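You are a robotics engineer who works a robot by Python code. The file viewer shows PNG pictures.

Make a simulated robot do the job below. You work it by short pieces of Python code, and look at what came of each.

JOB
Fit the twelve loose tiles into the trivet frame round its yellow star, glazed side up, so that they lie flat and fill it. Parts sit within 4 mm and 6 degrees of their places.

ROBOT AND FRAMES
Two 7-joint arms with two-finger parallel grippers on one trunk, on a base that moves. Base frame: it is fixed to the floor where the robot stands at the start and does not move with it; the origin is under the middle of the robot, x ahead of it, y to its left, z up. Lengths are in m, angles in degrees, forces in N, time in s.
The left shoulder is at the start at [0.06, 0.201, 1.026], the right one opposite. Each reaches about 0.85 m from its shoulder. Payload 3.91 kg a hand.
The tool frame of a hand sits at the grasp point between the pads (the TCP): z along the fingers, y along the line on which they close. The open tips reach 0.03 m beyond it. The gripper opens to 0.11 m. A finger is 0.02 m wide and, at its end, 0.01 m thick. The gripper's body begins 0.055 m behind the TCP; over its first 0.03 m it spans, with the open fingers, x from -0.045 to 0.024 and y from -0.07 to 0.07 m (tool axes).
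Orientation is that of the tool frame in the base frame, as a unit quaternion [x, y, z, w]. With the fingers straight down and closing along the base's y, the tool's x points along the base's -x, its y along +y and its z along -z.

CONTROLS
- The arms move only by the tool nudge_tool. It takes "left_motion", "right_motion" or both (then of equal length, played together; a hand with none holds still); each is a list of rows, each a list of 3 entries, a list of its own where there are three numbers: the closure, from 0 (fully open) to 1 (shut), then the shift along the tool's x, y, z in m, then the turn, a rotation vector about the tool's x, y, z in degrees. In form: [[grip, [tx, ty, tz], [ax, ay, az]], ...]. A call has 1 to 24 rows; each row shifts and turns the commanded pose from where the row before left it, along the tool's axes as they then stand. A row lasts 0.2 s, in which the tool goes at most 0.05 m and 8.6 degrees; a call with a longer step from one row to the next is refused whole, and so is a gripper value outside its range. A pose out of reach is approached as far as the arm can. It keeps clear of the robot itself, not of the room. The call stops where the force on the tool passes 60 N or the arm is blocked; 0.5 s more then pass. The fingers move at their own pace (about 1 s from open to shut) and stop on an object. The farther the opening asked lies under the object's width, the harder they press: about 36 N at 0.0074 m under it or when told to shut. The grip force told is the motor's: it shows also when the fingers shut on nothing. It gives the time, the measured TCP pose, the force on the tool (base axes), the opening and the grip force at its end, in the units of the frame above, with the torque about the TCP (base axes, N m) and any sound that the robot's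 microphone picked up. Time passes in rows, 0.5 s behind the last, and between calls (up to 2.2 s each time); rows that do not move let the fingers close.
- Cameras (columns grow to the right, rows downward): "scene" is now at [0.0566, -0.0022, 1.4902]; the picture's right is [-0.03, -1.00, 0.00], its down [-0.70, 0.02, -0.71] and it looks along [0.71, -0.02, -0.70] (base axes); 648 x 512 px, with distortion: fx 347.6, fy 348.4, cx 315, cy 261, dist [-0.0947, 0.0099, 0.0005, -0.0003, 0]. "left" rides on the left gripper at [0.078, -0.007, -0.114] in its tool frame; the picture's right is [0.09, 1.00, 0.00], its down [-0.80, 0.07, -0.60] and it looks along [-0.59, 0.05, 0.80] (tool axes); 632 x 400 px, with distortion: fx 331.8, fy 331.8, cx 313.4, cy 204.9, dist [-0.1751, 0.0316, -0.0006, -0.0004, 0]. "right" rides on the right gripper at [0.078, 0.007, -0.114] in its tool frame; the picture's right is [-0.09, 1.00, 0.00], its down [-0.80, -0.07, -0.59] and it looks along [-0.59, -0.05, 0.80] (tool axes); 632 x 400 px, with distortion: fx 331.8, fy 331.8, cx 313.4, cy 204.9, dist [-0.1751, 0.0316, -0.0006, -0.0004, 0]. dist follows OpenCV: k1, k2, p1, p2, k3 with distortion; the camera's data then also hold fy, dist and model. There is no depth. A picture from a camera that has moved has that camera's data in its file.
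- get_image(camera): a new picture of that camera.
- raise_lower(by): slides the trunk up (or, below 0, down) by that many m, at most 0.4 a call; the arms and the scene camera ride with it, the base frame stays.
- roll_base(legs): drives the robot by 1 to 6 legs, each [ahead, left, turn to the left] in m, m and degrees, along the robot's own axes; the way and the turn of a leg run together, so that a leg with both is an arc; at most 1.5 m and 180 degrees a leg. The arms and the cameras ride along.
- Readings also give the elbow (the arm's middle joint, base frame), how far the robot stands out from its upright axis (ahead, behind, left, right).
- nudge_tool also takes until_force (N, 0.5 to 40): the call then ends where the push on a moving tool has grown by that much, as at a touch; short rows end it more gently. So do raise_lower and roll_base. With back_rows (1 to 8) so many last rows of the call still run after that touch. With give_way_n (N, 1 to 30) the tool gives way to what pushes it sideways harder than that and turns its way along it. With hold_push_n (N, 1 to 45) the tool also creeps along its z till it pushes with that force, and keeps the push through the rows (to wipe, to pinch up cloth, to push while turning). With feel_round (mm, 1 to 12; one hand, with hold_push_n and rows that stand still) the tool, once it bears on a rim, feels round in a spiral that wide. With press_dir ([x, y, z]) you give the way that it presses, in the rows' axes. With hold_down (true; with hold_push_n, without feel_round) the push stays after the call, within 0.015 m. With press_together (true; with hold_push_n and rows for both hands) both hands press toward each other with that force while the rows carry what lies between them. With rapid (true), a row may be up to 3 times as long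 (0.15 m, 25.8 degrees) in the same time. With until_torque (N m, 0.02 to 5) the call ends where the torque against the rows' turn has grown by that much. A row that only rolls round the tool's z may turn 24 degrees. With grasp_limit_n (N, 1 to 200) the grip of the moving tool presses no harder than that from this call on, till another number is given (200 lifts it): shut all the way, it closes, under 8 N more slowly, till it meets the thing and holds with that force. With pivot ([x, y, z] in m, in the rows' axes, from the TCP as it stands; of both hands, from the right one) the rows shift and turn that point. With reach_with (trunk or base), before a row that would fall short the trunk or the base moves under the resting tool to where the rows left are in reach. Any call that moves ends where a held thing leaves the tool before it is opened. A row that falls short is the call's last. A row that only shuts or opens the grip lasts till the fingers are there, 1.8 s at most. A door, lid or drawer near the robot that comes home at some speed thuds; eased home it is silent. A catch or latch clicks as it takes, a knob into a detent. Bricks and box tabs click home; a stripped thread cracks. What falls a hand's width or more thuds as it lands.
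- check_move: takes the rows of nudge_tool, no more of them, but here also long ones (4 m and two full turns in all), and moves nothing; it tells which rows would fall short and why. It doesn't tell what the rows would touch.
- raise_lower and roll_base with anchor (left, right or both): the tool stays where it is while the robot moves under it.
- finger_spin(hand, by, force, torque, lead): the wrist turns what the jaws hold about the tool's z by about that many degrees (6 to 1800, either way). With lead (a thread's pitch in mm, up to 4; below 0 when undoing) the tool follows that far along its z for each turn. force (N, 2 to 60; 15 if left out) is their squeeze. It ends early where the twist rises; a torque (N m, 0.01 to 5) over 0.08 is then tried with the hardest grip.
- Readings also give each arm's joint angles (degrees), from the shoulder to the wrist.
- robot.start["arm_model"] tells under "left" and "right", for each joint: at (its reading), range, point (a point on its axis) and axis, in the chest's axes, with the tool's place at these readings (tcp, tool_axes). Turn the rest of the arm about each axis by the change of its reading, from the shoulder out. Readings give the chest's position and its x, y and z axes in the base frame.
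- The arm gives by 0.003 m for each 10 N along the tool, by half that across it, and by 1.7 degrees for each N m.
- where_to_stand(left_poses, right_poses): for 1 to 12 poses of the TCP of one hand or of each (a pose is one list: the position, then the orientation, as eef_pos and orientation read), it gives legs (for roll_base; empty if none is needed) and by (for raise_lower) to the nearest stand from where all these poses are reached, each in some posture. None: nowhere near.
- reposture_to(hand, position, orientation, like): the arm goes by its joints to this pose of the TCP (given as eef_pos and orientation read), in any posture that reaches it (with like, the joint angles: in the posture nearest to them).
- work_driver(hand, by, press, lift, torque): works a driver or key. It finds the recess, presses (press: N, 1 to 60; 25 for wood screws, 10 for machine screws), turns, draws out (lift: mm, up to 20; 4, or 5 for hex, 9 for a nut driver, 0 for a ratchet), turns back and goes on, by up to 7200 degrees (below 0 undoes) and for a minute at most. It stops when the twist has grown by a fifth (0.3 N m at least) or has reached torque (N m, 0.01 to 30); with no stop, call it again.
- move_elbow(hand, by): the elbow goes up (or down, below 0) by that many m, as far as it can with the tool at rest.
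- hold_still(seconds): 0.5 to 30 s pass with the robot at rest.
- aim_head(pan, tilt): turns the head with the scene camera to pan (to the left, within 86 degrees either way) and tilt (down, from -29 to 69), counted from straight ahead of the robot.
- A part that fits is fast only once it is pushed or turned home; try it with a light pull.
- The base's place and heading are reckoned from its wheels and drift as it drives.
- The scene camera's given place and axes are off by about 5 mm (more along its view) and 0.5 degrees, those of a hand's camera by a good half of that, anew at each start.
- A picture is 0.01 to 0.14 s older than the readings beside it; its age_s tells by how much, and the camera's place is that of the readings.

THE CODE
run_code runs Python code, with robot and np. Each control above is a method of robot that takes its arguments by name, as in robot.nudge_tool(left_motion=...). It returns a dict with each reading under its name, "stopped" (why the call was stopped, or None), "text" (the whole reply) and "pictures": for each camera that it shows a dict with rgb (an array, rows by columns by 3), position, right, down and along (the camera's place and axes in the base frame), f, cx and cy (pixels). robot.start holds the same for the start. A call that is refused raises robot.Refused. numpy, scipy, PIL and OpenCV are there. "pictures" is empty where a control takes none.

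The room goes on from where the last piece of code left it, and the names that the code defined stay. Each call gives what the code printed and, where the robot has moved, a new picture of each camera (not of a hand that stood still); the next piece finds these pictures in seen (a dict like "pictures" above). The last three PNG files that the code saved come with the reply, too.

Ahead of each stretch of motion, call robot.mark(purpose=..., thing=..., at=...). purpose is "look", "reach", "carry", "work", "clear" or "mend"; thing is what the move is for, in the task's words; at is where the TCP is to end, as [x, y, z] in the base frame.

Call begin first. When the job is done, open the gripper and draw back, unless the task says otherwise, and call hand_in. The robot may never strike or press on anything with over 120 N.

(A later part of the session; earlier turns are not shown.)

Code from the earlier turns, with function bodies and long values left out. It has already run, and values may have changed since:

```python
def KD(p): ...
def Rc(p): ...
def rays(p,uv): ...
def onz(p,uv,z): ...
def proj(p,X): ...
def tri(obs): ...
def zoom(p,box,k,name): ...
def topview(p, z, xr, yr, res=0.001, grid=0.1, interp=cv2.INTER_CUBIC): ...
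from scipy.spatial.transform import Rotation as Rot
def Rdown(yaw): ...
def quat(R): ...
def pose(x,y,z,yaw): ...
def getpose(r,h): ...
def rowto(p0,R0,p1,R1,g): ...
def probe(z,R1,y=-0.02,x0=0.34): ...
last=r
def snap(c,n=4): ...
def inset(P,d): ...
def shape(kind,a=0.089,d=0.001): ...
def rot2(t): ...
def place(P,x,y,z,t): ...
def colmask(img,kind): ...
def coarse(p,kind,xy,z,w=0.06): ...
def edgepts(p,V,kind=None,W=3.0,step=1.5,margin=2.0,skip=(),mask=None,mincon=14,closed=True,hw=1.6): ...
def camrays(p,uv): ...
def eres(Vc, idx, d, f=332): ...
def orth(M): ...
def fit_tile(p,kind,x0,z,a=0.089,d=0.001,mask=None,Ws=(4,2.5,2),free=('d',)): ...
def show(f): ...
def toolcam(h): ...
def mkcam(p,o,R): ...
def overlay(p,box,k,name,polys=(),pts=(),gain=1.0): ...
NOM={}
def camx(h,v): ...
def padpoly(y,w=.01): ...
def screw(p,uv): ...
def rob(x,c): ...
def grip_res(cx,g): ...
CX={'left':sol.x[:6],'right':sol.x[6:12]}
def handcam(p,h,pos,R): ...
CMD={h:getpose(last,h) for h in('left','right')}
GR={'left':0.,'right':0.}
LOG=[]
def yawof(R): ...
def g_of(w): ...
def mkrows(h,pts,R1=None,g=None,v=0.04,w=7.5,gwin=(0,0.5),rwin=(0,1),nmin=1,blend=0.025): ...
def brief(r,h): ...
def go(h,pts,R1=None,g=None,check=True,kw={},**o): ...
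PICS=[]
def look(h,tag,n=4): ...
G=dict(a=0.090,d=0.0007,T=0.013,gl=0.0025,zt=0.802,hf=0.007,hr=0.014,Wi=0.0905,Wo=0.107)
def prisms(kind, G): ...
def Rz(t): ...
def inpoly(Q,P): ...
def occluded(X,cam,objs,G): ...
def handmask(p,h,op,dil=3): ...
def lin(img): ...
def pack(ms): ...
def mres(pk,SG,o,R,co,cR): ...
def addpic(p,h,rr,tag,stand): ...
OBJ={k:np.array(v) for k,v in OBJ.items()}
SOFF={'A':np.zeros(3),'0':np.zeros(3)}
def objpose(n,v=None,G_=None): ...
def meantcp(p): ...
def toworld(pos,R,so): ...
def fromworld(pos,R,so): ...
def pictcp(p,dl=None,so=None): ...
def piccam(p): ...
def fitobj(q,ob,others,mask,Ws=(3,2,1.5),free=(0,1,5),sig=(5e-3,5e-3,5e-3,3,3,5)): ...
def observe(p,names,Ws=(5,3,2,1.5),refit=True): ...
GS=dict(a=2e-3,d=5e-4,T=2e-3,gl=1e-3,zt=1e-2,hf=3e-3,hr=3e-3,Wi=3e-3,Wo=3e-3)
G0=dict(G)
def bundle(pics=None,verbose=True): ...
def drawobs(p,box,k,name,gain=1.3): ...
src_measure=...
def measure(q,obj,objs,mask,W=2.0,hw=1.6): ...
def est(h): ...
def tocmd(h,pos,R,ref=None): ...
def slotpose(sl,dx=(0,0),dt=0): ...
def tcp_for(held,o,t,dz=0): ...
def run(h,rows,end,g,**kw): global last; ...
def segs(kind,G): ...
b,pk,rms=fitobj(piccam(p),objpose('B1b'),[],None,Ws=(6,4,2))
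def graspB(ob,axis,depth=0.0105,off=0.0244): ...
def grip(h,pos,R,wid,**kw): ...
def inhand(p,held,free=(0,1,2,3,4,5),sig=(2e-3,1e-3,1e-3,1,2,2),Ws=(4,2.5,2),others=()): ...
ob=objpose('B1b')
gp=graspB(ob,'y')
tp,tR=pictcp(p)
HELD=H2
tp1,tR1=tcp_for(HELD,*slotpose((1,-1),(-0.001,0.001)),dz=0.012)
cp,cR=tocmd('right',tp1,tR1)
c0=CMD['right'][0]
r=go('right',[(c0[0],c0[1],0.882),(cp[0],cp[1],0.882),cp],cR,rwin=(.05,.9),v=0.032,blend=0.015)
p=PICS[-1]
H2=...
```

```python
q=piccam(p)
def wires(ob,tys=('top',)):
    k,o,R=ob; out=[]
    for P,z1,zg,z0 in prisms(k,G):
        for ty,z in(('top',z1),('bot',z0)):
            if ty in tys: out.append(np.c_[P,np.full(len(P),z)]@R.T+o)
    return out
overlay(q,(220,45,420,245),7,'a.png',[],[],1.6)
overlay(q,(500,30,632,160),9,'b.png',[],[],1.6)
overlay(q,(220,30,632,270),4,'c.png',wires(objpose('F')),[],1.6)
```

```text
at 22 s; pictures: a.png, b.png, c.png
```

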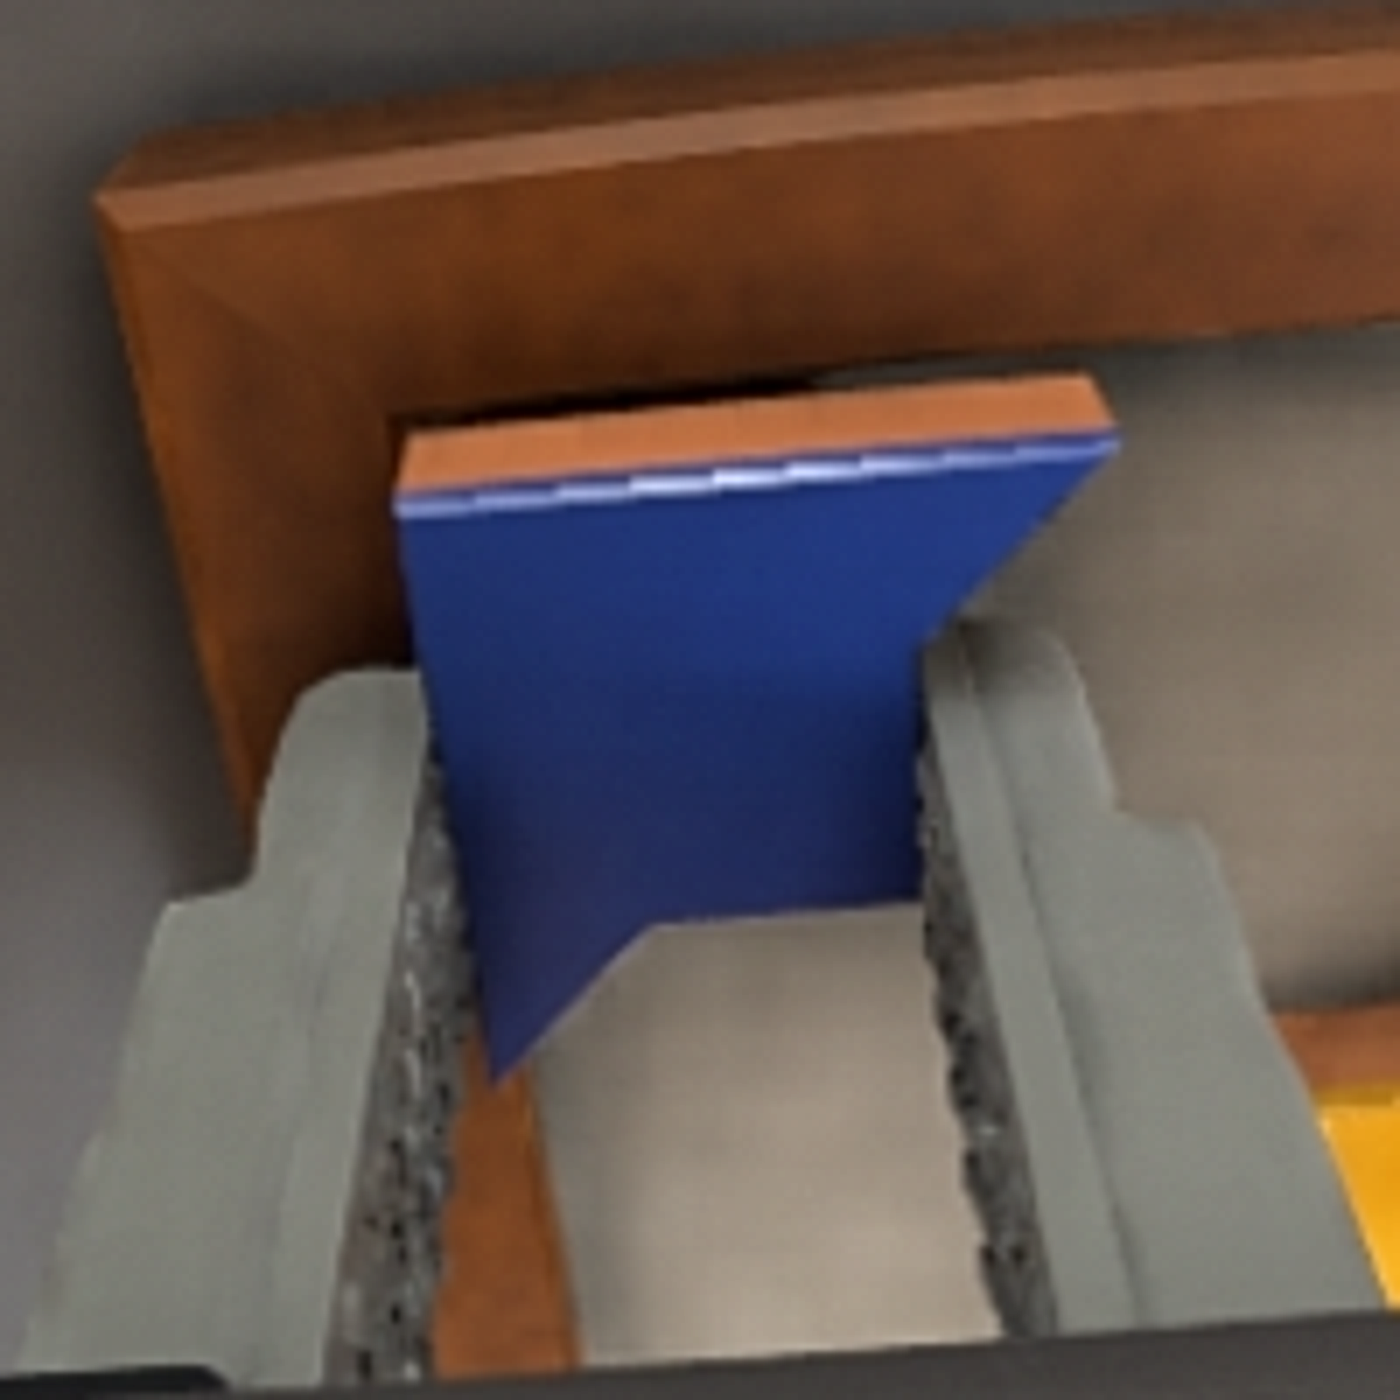

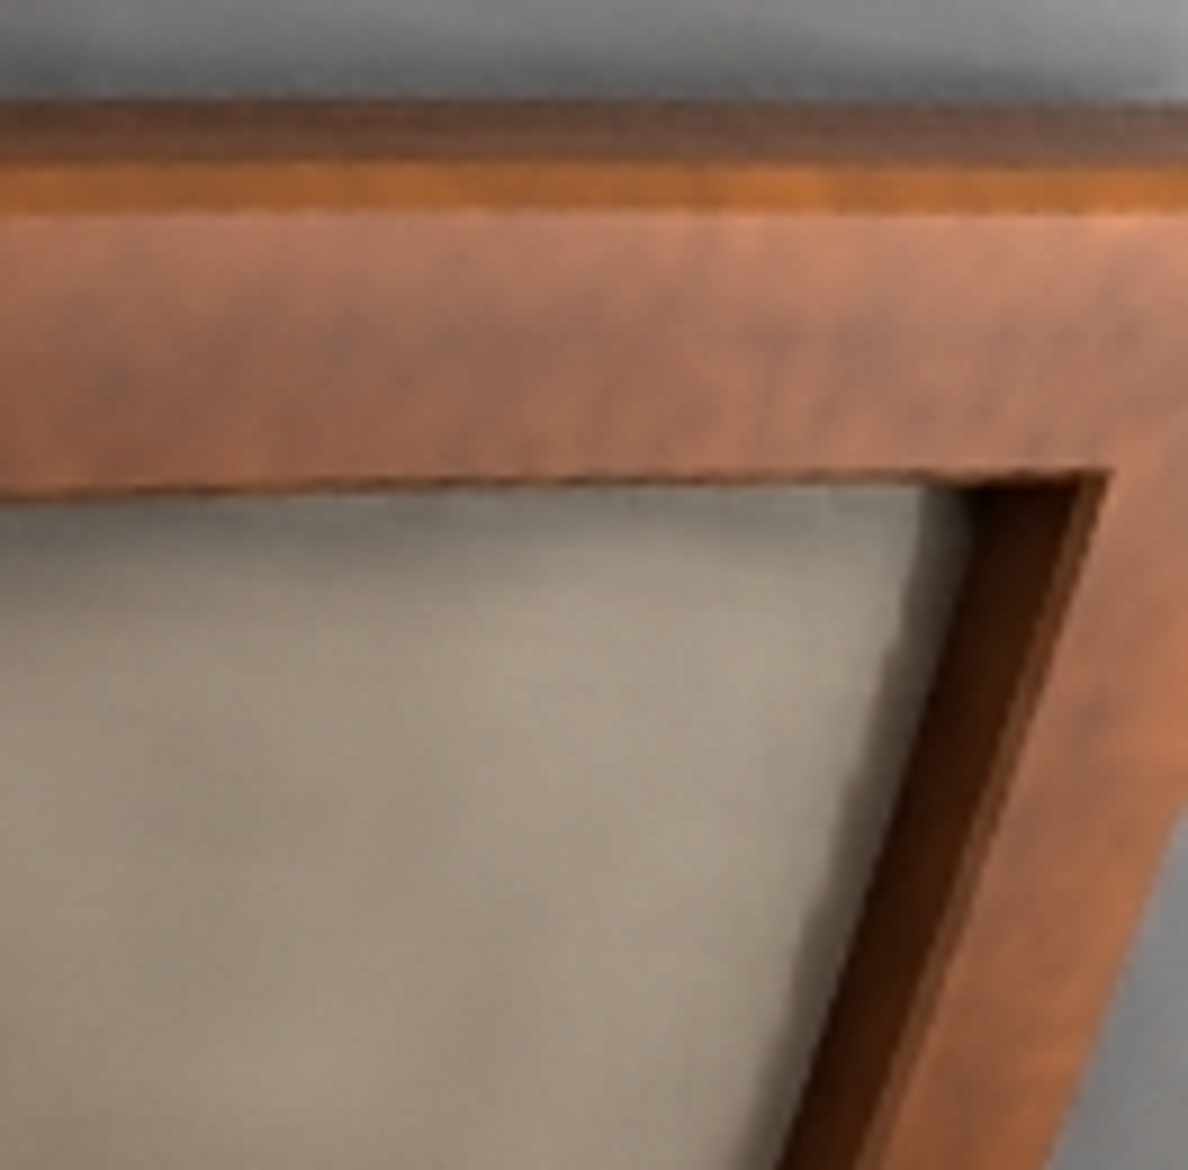

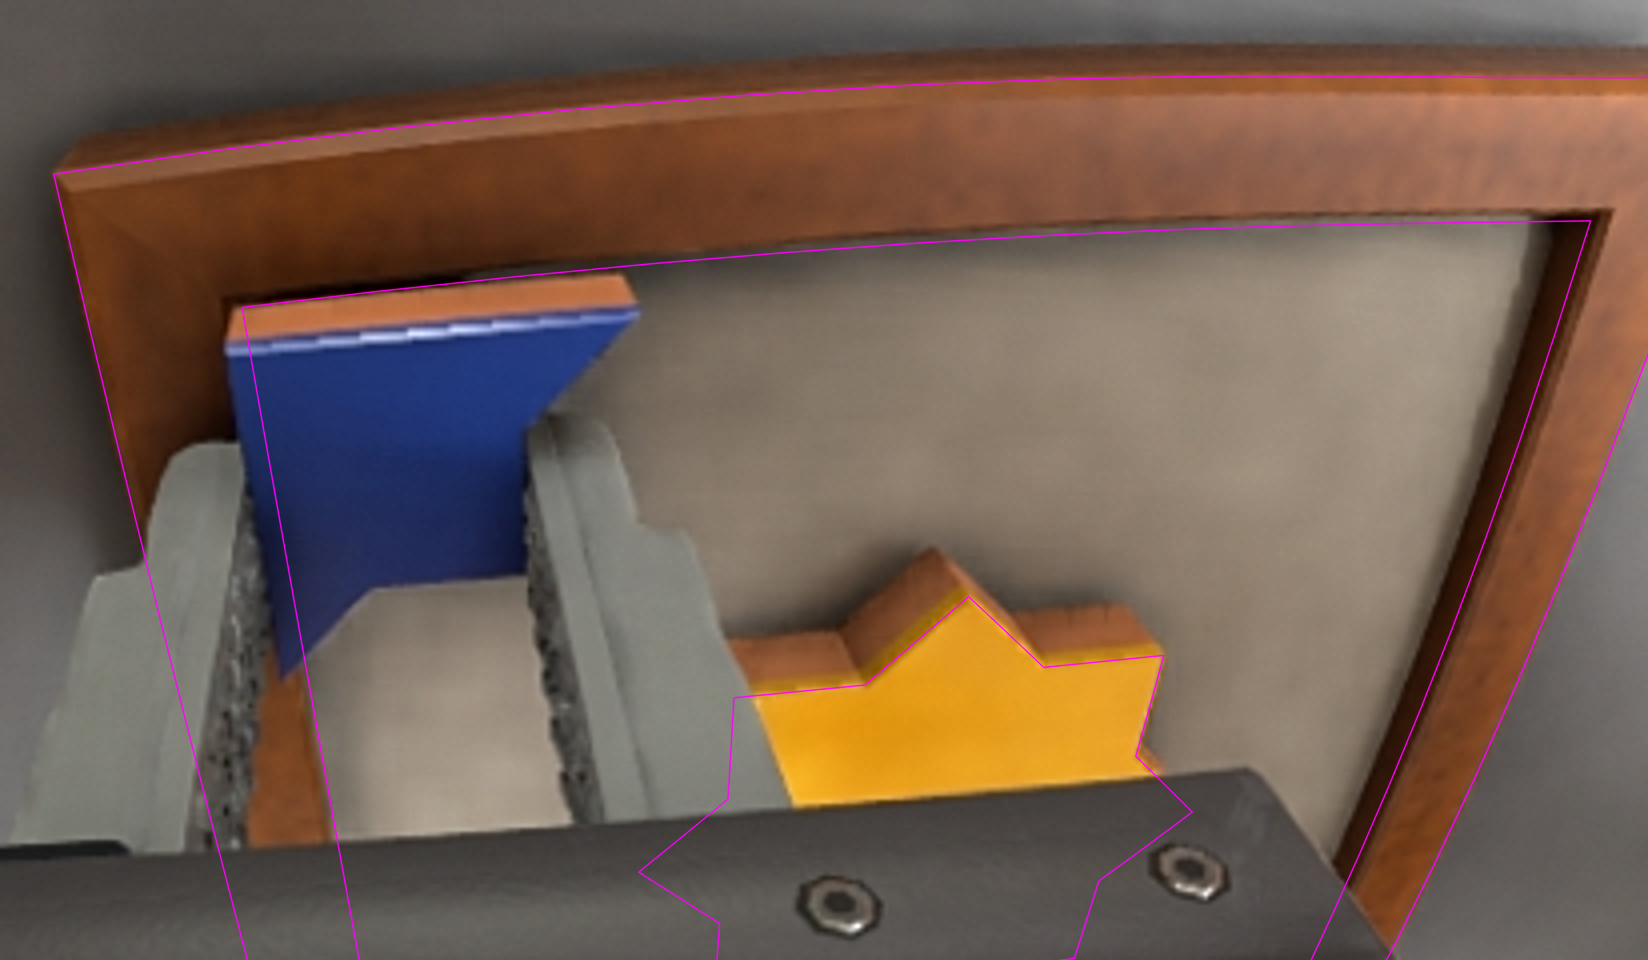

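```python
G.update(b=0.0005,co=0.002,ci=0.001,hr=0.020,hf=0.012,Wi=0.0903,Wo=0.108,tp=0,T=0.014); GS.update(b=2e-4,co=7e-4,ci=3e-4,tp=2e-4); G0=dict(G)
def segs(kind,G):
    out={}
    for k,(P,z1,zg,z0) in enumerate(prisms(kind,G)):
        b=G[('b','co','ci')[k]]
        for ty,z,ins in(('top',z1-b,0),('hi',z1,b),('gl',zg,0),('bot',z0,G['tp'] if k==0 else 0)):
            if z is None: continue
            Q=inset(P,ins) if ins else P
            V=np.c_[Q,np.full(len(Q),z)]; S=np.stack([V,np.roll(V,-1,0)],1)
            for i in range(len(P)): out[k,i,ty]=S[i]
    return out
old=src_measure[src_measure.index("        hgt=SG"):src_measure.index("        mpp=")]
new='''        lv={t:((proj(q,X+R@((SG[pk,i,t][0]-AB[0])-e*((SG[pk,i,t][0]-AB[0])@e)/(e@e)))-u)*N).sum(1).mean() for t in('hi','top','bot')}
        band=lv['bot']-lv['top']; cham=lv['top']-lv['hi']; crease=False
        if ty=='top':
            if band>0.3:
                crease=True
                if pk==0 or band<3.5 or cham<3.5: continue
            elif cham<0: continue
        elif ty=='hi':
            if cham>=0:
                crease=True
                if pk==0 or cham<3.5: continue
        elif band<(4.5 if ty=='gl' else 3.0 if pk==0 else 0.3): continue
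'''
sm=src_measure.replace(old,new)
sm=sm.replace("ok=~occluded(X+R@nl*2e-4,cam,objs,G)","Xs=X+(R@nl*G[('b','co','ci')[pk]] if ty=='hi' else R[:,2]*G[('b','co','ci')[pk]] if ty=='top' else 0); ok=~occluded(Xs+R@nl*(2e-4+max(G['tp'],0)),cam,objs,G)")
sm=sm.replace("if ty=='top': ok&=~occluded(X+R@nl*mpp*2.2-R[:,2]*0.001,cam,objs,G)","if ty in('top','hi'): ok&=~occluded(Xs+R@nl*mpp*2.2-R[:,2]*0.001,cam,objs,G)")
sm=sm.replace("k=int(round((hw+(0.6 if ty=='gl' else 0))/ds))","k=int(round((hw+(0.6 if ty in('gl','bot') else 0))/ds))")
sm=sm.replace("(img if ty=='gl' else L_)","(img if chroma else L_)").replace("        S=u[:,None,:]","        chroma=ty in('gl','bot') or (pk>0 and not crease)\n        if chroma: k=int(round((hw+0.6)/ds))\n        S=u[:,None,:]")
sm=sm.replace("            if ty=='gl':\n                gcol=pr[:8].mean(0)+1e-3;","            if chroma:\n                gcol=(pr[:8] if ty=='gl' else pr[-16:-6]).mean(0)+1e-3;")
sm=sm.replace("g[4:-4]=(sig[8:]-sig[:-8])[:,0]; thr=4","g[4:-4]=(sig[8:]-sig[:-8])[:,0]*(1 if ty=='gl' else -1); thr=3")
sm=sm.replace("{'top':0.12,","{'top':0.12 if pk==0 else 0.2,'hi':0.2,")
src2=sm; exec(src2)
for it in range(3):
    for p_ in PICS:
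        if p_.get('names'): observe(p_,p_['names'],Ws=((3,2,2)[it],),refit=False)
    bundle(verbose=it==2)
H2=inhand(p,HELD,sig=(2e-3,1e-3,4e-4,.4,.7,1))
overlay(p,(0,0,632,300),3,'a.png',[],[u for pk in list(p['obs'].values())+[p['heldpk']] for u in pk['pts']],1.3)
for kk,v in zip(p['obs']['F']['keys'],p['obs']['F']['res']): print(kk,round(v,2),end='; ')
```

```text
chi2/n 0.51 a=89.69(0.18) d=0.70(0.05) T=14.93(0.17) gl=3.49(0.17) zt=798.84(0.42) hf=12.27(0.19) hr=19.20(0.19) Wi=90.33(0.11) Wo=107.88(0.11) tp=0.33(0.07) b=0.42(0.16) co=2.01(0.07) ci=0.99(0.19)
CX {'left': array([ 0.12,  0.09, -0.09,  0.06,  0.01, -0.12]), 'right': array([-3.12, -2.34,  1.9 , -0.17,  0.03,  0.21])} {'A': array([0., 0., 0.]), '0': array([ 0.39, -0.08, -0.22])}
  left start [-0.25 -0.07  0.13 -0.02  0.07 -0.04] {'F': (40, 0.47), 'C1': (32, 0.21), 'B1': (14, 0.31), 'G3': (2, 0.11)}
  right B1 pre [-0.01  0.41 -0.   -0.01  0.02  0.11] {'B1': (18, 0.14), 'C1': (28, 0.15)}
  right slip [-0.07  0.43  0.59 -0.09 -0.04 -0.01] {'F': (9, 0.17), 'C2': (28, 0.2), 'C1': (12, 0.13)}
  right B1b pre [-0.26 -0.33 -0.51 -0.09  0.01  0.02] {'B1b': (16, 0.07), 'C1': (28, 0.13)}
  right B1b lifted [ 0.55 -0.72  0.55 -0.06 -0.01  0.03] {'F': (28, 0.28), 'C1': (24, 0.12)}
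  right B1 hover [-0.03 -0.5  -0.57 -0.02  0.04 -0.07] {'F': (38, 0.35)}
in hand [ 25.76 -16.06  18.75] up [ 0.48 -0.61] yaw 179.80 rms 0.15 n 13 sd [0.0001 0.0001 0.0003 0.3648 0.2934 0.148 ]
(0, 9, 'top') 0.04; (0, 9, 'top') 0.01; (0, 10, 'gl') 0.18; (0, 10, 'gl') 0.32; (0, 12, 'gl') -0.14; (0, 12, 'gl') -0.43; (0, 13, 'gl') 0.57; (0, 13, 'gl') 0.29; (0, 10, 'bot') -0.1; (0, 10, 'bot') -0.11; (0, 11, 'bot') -0.2; (0, 11, 'bot') 0.69; (0, 12, 'bot') -0.07; (0, 12, 'bot') -0.12; (0, 13, 'bot') 0.09; (0, 13, 'bot') 0.05; (1, 0, 'top') -0.05; (1, 0, 'top') 0.04; (1, 3, 'top') 0.07; (1, 3, 'top') 0.02; (1, 3, 'top') -0.04; (1, 2, 'hi') 0.11; (1, 2, 'hi') 0.09; (1, 2, 'hi') 0.06; (1, 3, 'hi') 0.13; (1, 3, 'hi') 0.02; (1, 3, 'hi') -0.1; (1, 3, 'bot') 0.21; (1, 3, 'bot') 0.18; (1, 3, 'bot') 0.12; (2, 3, 'top') 0.1; (2, 3, 'top') 0.19; (2, 3, 'top') 0.26; (2, 0, 'bot') 1.16; (2, 0, 'bot') 1.0; (2, 0, 'bot') 0.8; (2, 2, 'bot') -0.25; (2, 2, 'bot') -0.24;
at 22 s; pictures: a.png
```

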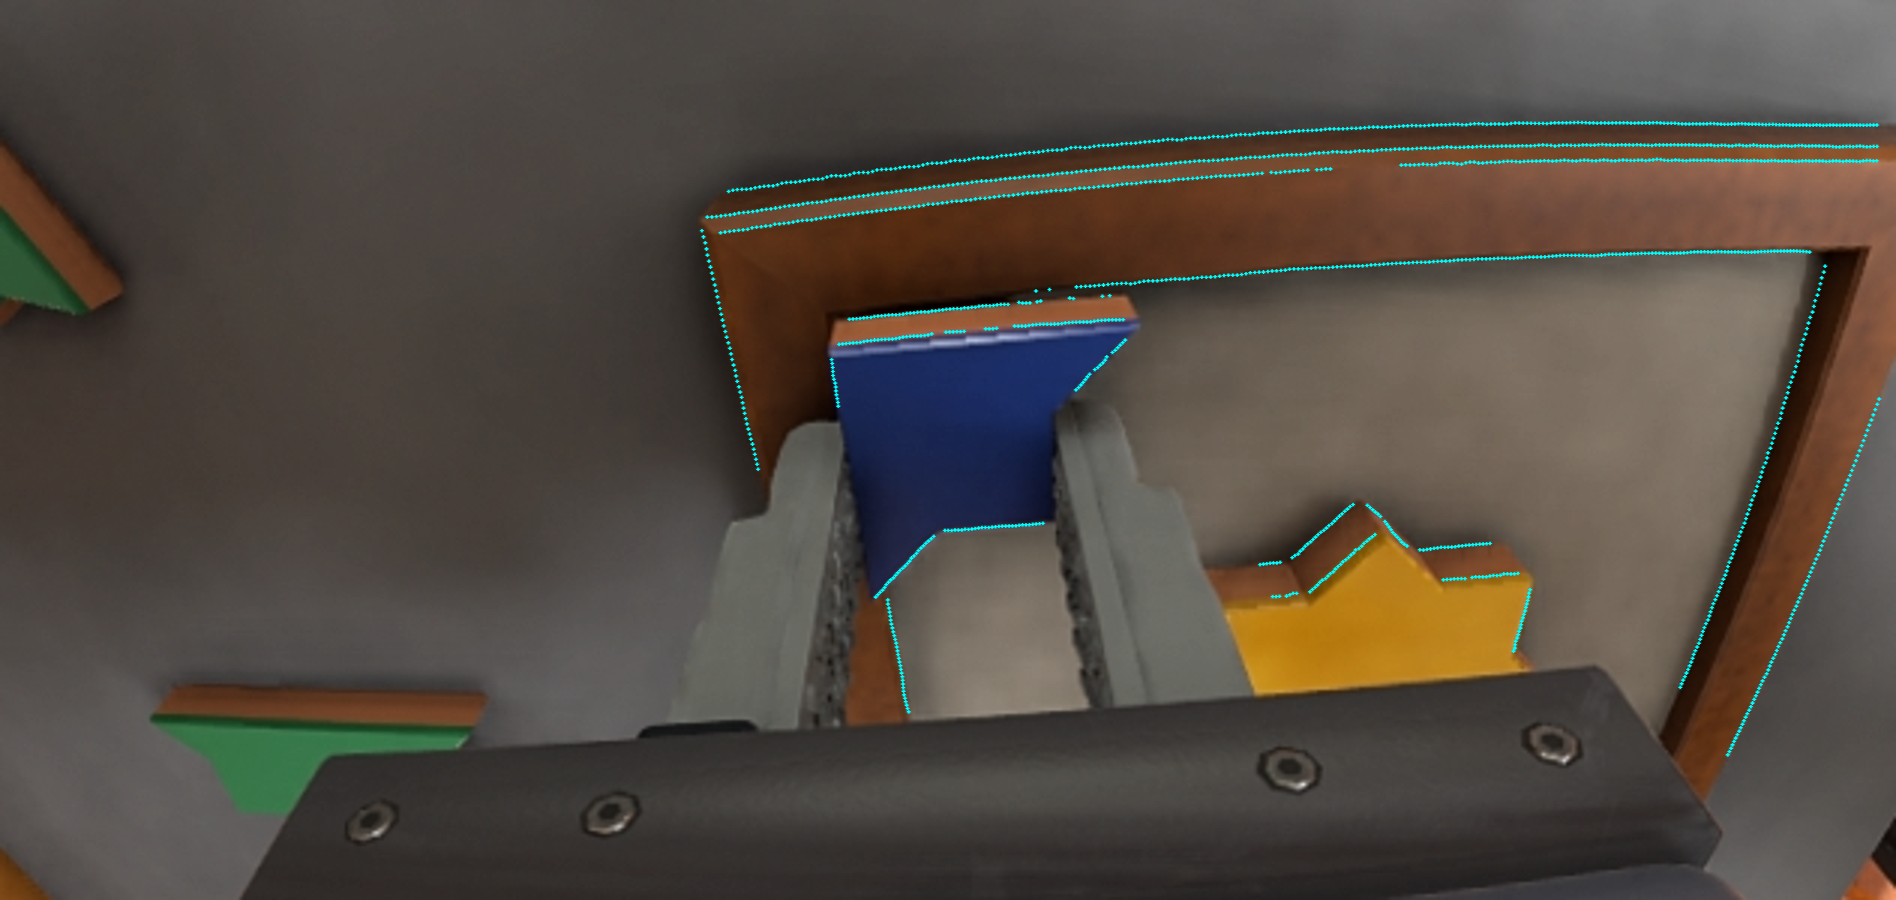

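```python
def heldworld(p,held=None):
    k,o,R=p['held'] if held is None else held; tp,tR=pictcp(p); return (k,tp+tR@o,tR@R)
def tyaw(R): return np.degrees(np.arctan2(R[1,0],R[0,0]))
def wrap(x,m=360): return (x+m/2)%m-m/2
def rel(ob,sl):
    o,t=slotpose(sl); d=rot2(-OBJ['F'][2])@(ob[1]-o)[:2]
    return np.r_[d*1e3,(ob[1][2]-o[2])*1e3,wrap(tyaw(ob[2])-t,90 if ob[0]=='C' else 360)].round(2)
def aim(p,sl,dx,dz):
    """TCP pose (map) that puts the held tile at its place plus offsets, turning only about the upright"""
    ob=heldworld(p); tp,tR=pictcp(p); o,t=slotpose(sl,np.array(dx)*1e-3)
    Q=Rz(-wrap(tyaw(ob[2])-t,90 if ob[0]=='C' else 360))
    return o+[0,0,dz*1e-3]+Q@(tp-ob[1]),Q@tR
def rows_through(h,poses,g=None,step=0.003):
    p,R=CMD[h]; rows=[]; g=GR[h] if g is None else g
    for q,Q in poses:
        n=max(1,int(np.ceil(np.linalg.norm(q-p)/step))); rv=Rot.from_matrix(R.T@Q).as_rotvec(); a,A=p,R
        for i in range(1,n+1):
            b=p+(q-p)*i/n; B=R@Rot.from_rotvec(rv*i/n).as_matrix(); rows.append(rowto(a,A,b,B,g)); a,A=b,B
        p,R=q,Q
    return rows,(p,R),g
HELD=H2; p['held']=HELD; sl=(1,-1)
print(rel(heldworld(p),sl), 'tips over rim',pictcp(p)[0][2]-0.03-G['zt']-G['hr'])
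rimdz=(G['hr']-G['hf'])*1e3; enddz=rimdz-(G['T']-(0.03-HELD[1][2]))*1e3+0.6; print(rimdz,enddz)
W=[aim(p,sl,(0,0),rimdz+1.5),aim(p,sl,(0,0),enddz+0.6),aim(p,sl,(1.0,-1.0),enddz)]
r=run('right',*rows_through('right',[tocmd('right',*w) for w in W]),until_force=4)
def frameshot(h,tag,names,verbose=False):
    global HELD
    look(h,tag); p=PICS[-1]; p['held']=HELD
    observe(p,names,Ws=(5,3,2)); bundle(verbose=False); observe(p,names,Ws=(2,),refit=False); bundle(verbose=verbose)
    print(tag,'dl',np.r_[p['dl'][:3]*1e3,p['dl'][3:]].round(2),{n:(len(k['res']),round(float(np.sqrt(np.mean(k['res']**2))),2)) for n,k in p['obs'].items()})
    if HELD is not None:
        HELD=inhand(p,HELD,sig=(1e-3,1e-3,3e-4,.4,.5,1),Ws=(2.5,2),others=[objpose(n) for n in names]); p['held']=HELD
    overlay(p,(0,0,632,300),3,'a.png',[],[u for pk in list(p['obs'].values())+([p['heldpk']] if HELD else []) for u in pk['pts']],1.3)
    return p
p=frameshot('right','B1 low',['F']); print(rel(heldworld(p),sl))
```

```text
[-0.61 -2.89 11.59 -1.24] tips over rim 0.008334254022803283
6.938097078973209 3.857739560962257
t 23.6 right pos [ 0.9491 -0.3734  0.8483] yaw 107.25 err mm [ 0.6  2.7 -0.5] deg [ 0.23  0.17 -0.4 ] F [-0.1, -0.4, 0.4] T [0.0, -0.01, 0.01] open 0.0304 gf 14.2 q [13.2, 73.1, 25.5, 57.1, -52.3, 62.0, -83.3] chest z 1.1355 stopped None {"right joints allow a turn about the tool's z of": [290.0, -90.0]}
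B1 low dl [ 0.33 -1.19  0.76 -0.05  0.08  0.03] {'F': (36, 0.29)}
in hand [ 25.81 -16.09  18.72] up [ 0.7  -0.56] yaw 179.68 rms 0.15 n 14 sd [0.0001 0.0001 0.0002 0.3574 0.2698 0.1461]
[0.56 0.97 4.96 0.08]
at 24 s; pictures: scene, right, a.png
```

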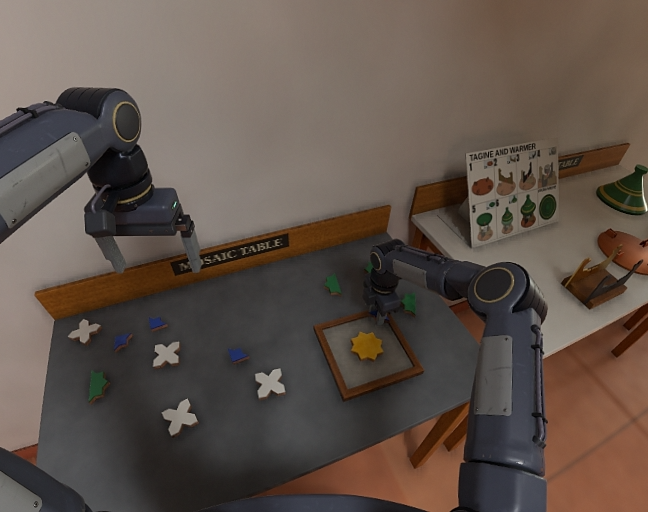

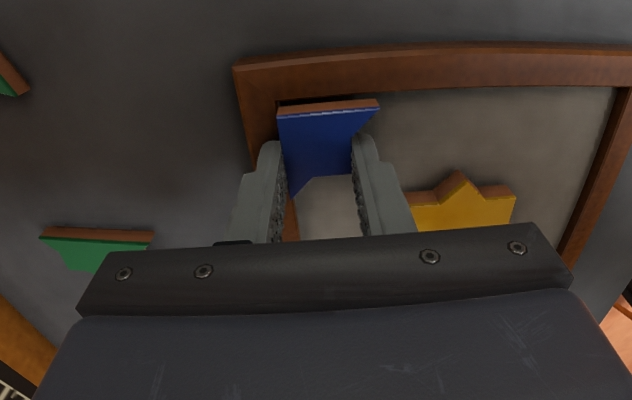

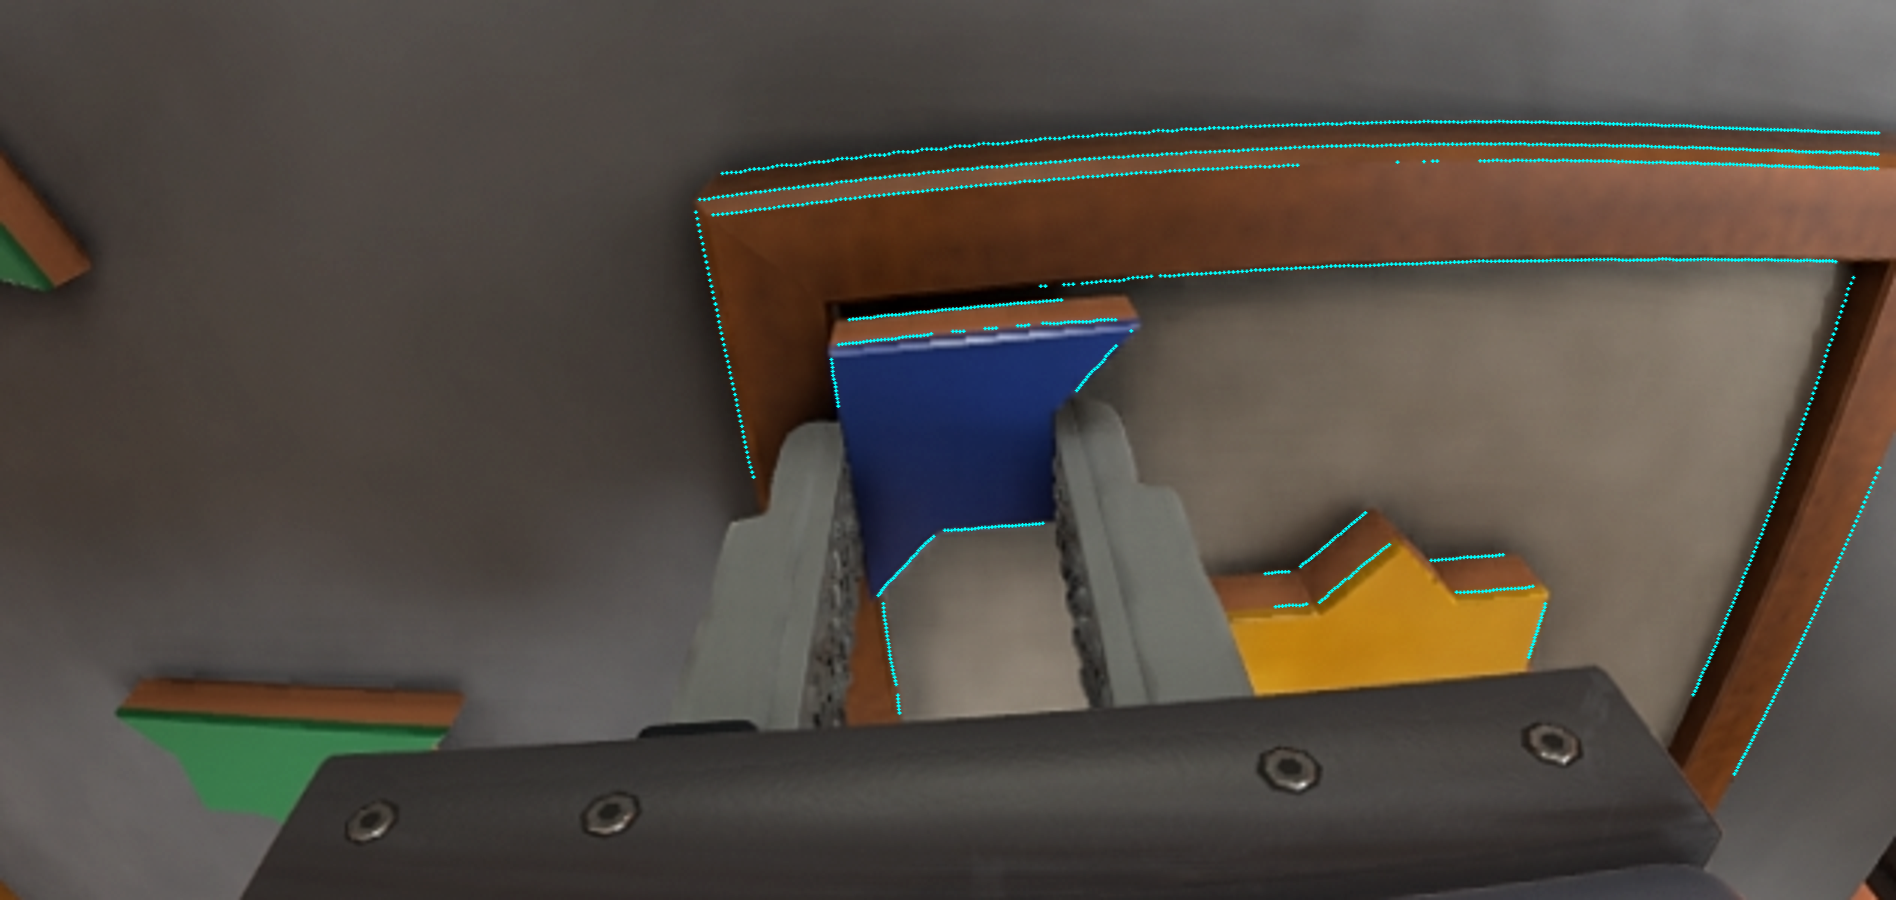

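```python
def errs(n=12):
    for p_ in PICS[-n:]:
        if 'q' not in p_: continue
        ep,eR=fromworld(*pictcp(p_),SOFF[p_['stand']]); cp,cR=p_['cmd']; o,Rm=NOM[p_['h']]; gp_,gR=p_['given']; R2=gR.T@Rm; p2=gp_-R2@o
        rv=lambda A,B:Rot.from_matrix(A@B.T).as_rotvec(degrees=True).round(2)
        print('%-11s'%p_['tag'],'vis' if p_.get('obs') else '   ','est-cmd',((ep-cp)*1e3).round(2),rv(eR,cR),'| read-est',((p_['tcp'][0]-ep)*1e3).round(2),rv(p_['tcp'][1],eR),'| cam-est',((p2-ep)*1e3).round(2),rv(R2,eR))
errs()
for i in range(3):
    g_=robot.get_image(camera='right')['pictures']['right']; print(g_['position'],g_['along'],g_['age_s'])
print(last['pictures']['right']['position'], seen['right']['position'])
```

```text
B1 pre      vis est-cmd [-0.85 -0.62  0.67] [0.12 0.06 0.12] | read-est [ 0.05 -0.18  0.63] [ 0.01  0.04 -0.09] | cam-est [ 0.02 -0.75 -0.51] [ 0.02 -0.08 -0.16]
B1 held         est-cmd [-1.97 -1.33  0.88] [-0.16 -0.1   0.21] | read-est [ 0.1 -0.3  0.2] [-0.07 -0.08 -0.01] | cam-est [-0.1  0.3 -0.2] [0.07 0.08 0.01]
slip        vis est-cmd [0.46 0.77 0.27] [-0.07 -0.03  0.02] | read-est [-0.46 -0.77 -0.27] [ 0.07  0.03 -0.02] | cam-est [ 0.69 -0.39 -0.84] [0.16 0.05 0.04]
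B1b pre     vis est-cmd [0.19 0.31 0.27] [-0.14 -0.15  0.23] | read-est [0.19 0.67 0.36] [ 0.08 -0.12 -0.02] | cam-est [ 0.38 -0.21  0.76] [ 0.1   0.12 -0.04]
B1b held        est-cmd [ 1.5   1.58 -0.19] [ 0.19 -0.06  0.08] | read-est [ 0.51 -0.12 -0.52] [-0.02 -0.06  0.05] | cam-est [-0.51  0.12  0.52] [ 0.02  0.06 -0.05]
B1b lifted  vis est-cmd [ 0.46  0.72 -0.04] [0.1  0.01 0.02] | read-est [-0.45  0.74  0.52] [ 0.06 -0.02 -0.12] | cam-est [-0.53  0.58 -1.64] [0.07 0.07 0.06]
B1 hover    vis est-cmd [ 1.5  -0.88 -0.35] [ 0.1   0.13 -0.36] | read-est [-0.13  0.    1.27] [ 0.07 -0.06  0.06] | cam-est [ 0.78 -0.3   0.16] [-0.02 -0.03  0.07]
B1 low      vis est-cmd [0.46 0.82 0.92] [ 0.09  0.3  -0.36] | read-est [ 0.19  1.92 -1.46] [ 0.14 -0.13 -0.04] | cam-est [-0.84  0.46 -0.06] [-0.04 -0.04 -0.02]
[ 0.9649 -0.4512  0.9638] [-0.127   0.5804 -0.8044] 0.029
[ 0.9649 -0.4512  0.9638] [-0.127   0.5804 -0.8044] 0.029
[ 0.9649 -0.4512  0.9638] [-0.127   0.5804 -0.8044] 0.029
Traceback (most recent call last):
  File "code26", line 11, in <module>
    print(last['pictures']['right']['position'], seen['right']['position'])
          ~~~~~~~~~~~~~~~~^^^^^^^^^
KeyError: 'right'
at 24 s; pictures: none, as the robot has not moved
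```

```python
rows,end,g=rows_through('right',[tocmd('right',*aim(p,sl,(1.0,-1.0),enddz))],step=0.0012)
r=run('right',rows,end,g,until_force=4)
p=frameshot('right','B1 low2',['F']); print(rel(heldworld(p),sl)); errs(3)
```

```text
t 24.8 right pos [ 0.9507 -0.3752  0.8505] yaw 107.25 err mm [1.2 2.6 2.8] deg [ 0.17  0.07 -0.31] F [-0.4, -1.0, -0.3] T [0.02, -0.01, -0.02] open 0.0304 gf 14.5 q [13.8, 73.5, 26.9, 56.7, -53.6, 62.6, -83.1] chest z 1.1358 stopped stopped in row 2 (right hand): the force on the tool changed by as much as was asked; the commanded pose now lies on the row's line, as far along as the tool got {"right joints allow a turn about the tool's z of": [290.0, -90.0], 'stopped in row 2 (right hand)': "the force on the tool changed by as much as was asked; the commanded pose now lies on the row's line, as far along as the tool got"}
B1 low2 dl [ 0.06 -0.31  0.05 -0.05  0.05  0.03] {'F': (36, 0.25)}
in hand [ 25.85 -16.06  18.66] up [ 0.7  -0.56] yaw 179.68 rms 0.15 n 10 sd [0.0002 0.0001 0.0002 0.3644 0.2923 0.1532]
[ 1.81 -0.74  5.06  0.03]
B1 hover    vis est-cmd [ 1.45 -0.76 -0.36] [ 0.09  0.14 -0.36] | read-est [-0.08 -0.12  1.28] [ 0.07 -0.06  0.06] | cam-est [ 0.83 -0.42  0.17] [-0.02 -0.03  0.07]
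B1 low      vis est-cmd [0.4  0.94 0.9 ] [ 0.09  0.3  -0.36] | read-est [ 0.24  1.8  -1.45] [ 0.15 -0.13 -0.03] | cam-est [-0.79  0.34 -0.05] [-0.03 -0.04 -0.02]
B1 low2     vis est-cmd [-0.18 -1.2  -0.74] [-0.09  0.11 -0.01] | read-est [0.18 1.2  0.74] [ 0.09 -0.11  0.01] | cam-est [-0.29 -0.58 -0.84] [ 0.01  0.   -0.07]
at 25 s; pictures: scene, a.png
```

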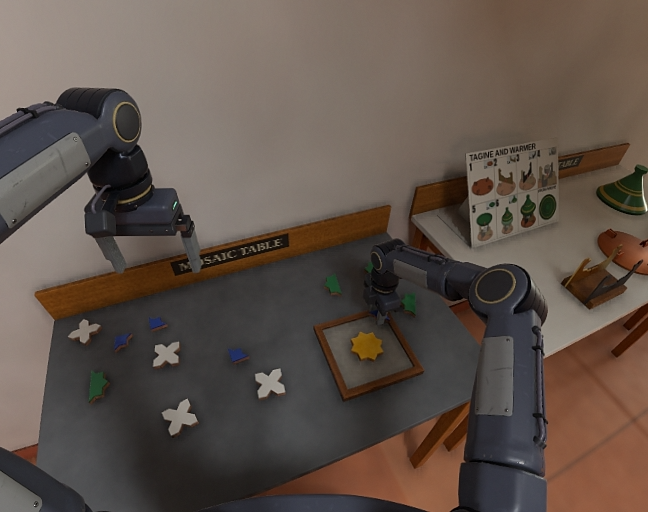

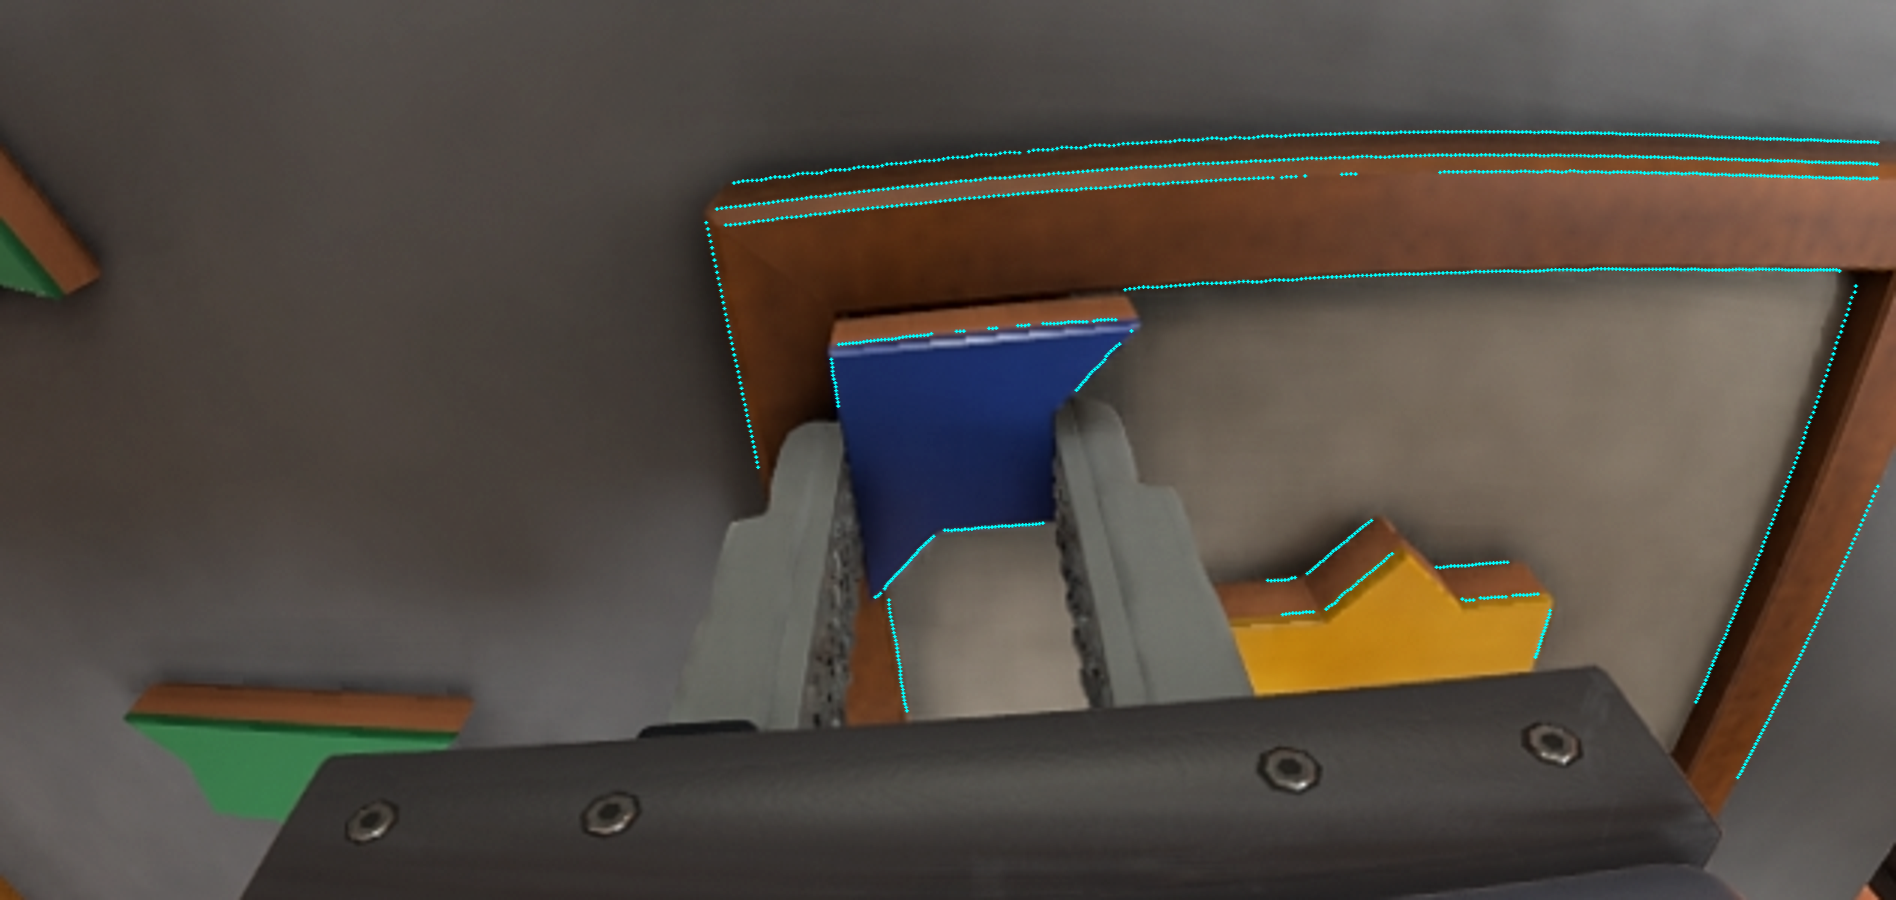

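```python
robot.mark(purpose='clear',thing='blue corner tile',at=(CMD['right'][0]+[0,0,0.03]).tolist())
PLACED=[]
def release(h,name,sl,wid,extra=[]):
    global HELD
    ob=heldworld(PICS[-1]); g=g_of(wid)
    r=run(h,[[g,[0,0,0],[0,0,0]]],CMD[h],g); HELD=None
    n=name+'@'; OBJ[n]=np.array([ob[1][0],ob[1][1],tyaw(ob[2])]); PLACED.append((n,sl))
    p=frameshot(h,name+' free',['F']+[m for m,_ in PLACED]+extra)
    for m,s_ in PLACED: print(m,rel(objpose(m),s_),'seen' if m in p['obs'] else '')
    others=[objpose(m) for m in p['names'] if m!=n]
    b,pk,rms=fitobj(piccam(p),objpose(n),others,handmask(p,h,p['open'],2),Ws=(4,2.5,2),free=(0,1,2,3,4,5),sig=(3e-3,3e-3,5e-3,5,5,3))
    print('free fit',rel(b,sl),'tilt',np.degrees(b[2][:2,2]).round(1),rms,pk.get('sd'))
    return p
p=release('right','B1',sl,0.042)
```

```text
t 25.5 right pos [ 0.949  -0.3764  0.8503] yaw 107.73 err mm [-1.7 -1.2 -0.2] deg [0.07 0.09 0.48] F [-1.6, 0.4, 2.6] T [0.03, -0.03, -0.02] open 0.0421 gf 0.1 q [13.8, 73.5, 26.9, 56.8, -53.7, 62.5, -83.6] chest z 1.1358 stopped None {'left_mean force': [-0.01, -0.38, -0.13], 'right_mean force': [-1.13, 0.03, 1.65], "right joints allow a turn about the tool's z of": [290.0, -90.0]}
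B1 free dl [ 0.16  0.38 -0.12 -0.06  0.03  0.  ] {'F': (32, 0.22), 'B1@': (13, 0.36)}
B1@ [ 0.31 -0.93  0.   -0.6 ] seen
free fit [ 0.79  2.42 -3.12 -0.52] tilt [-2.8  2.2] 0.6633805708071097 [0.0001 0.0002 0.0007 0.3754 0.7556 0.1526]
at 26 s; pictures: scene, right, a.png
```

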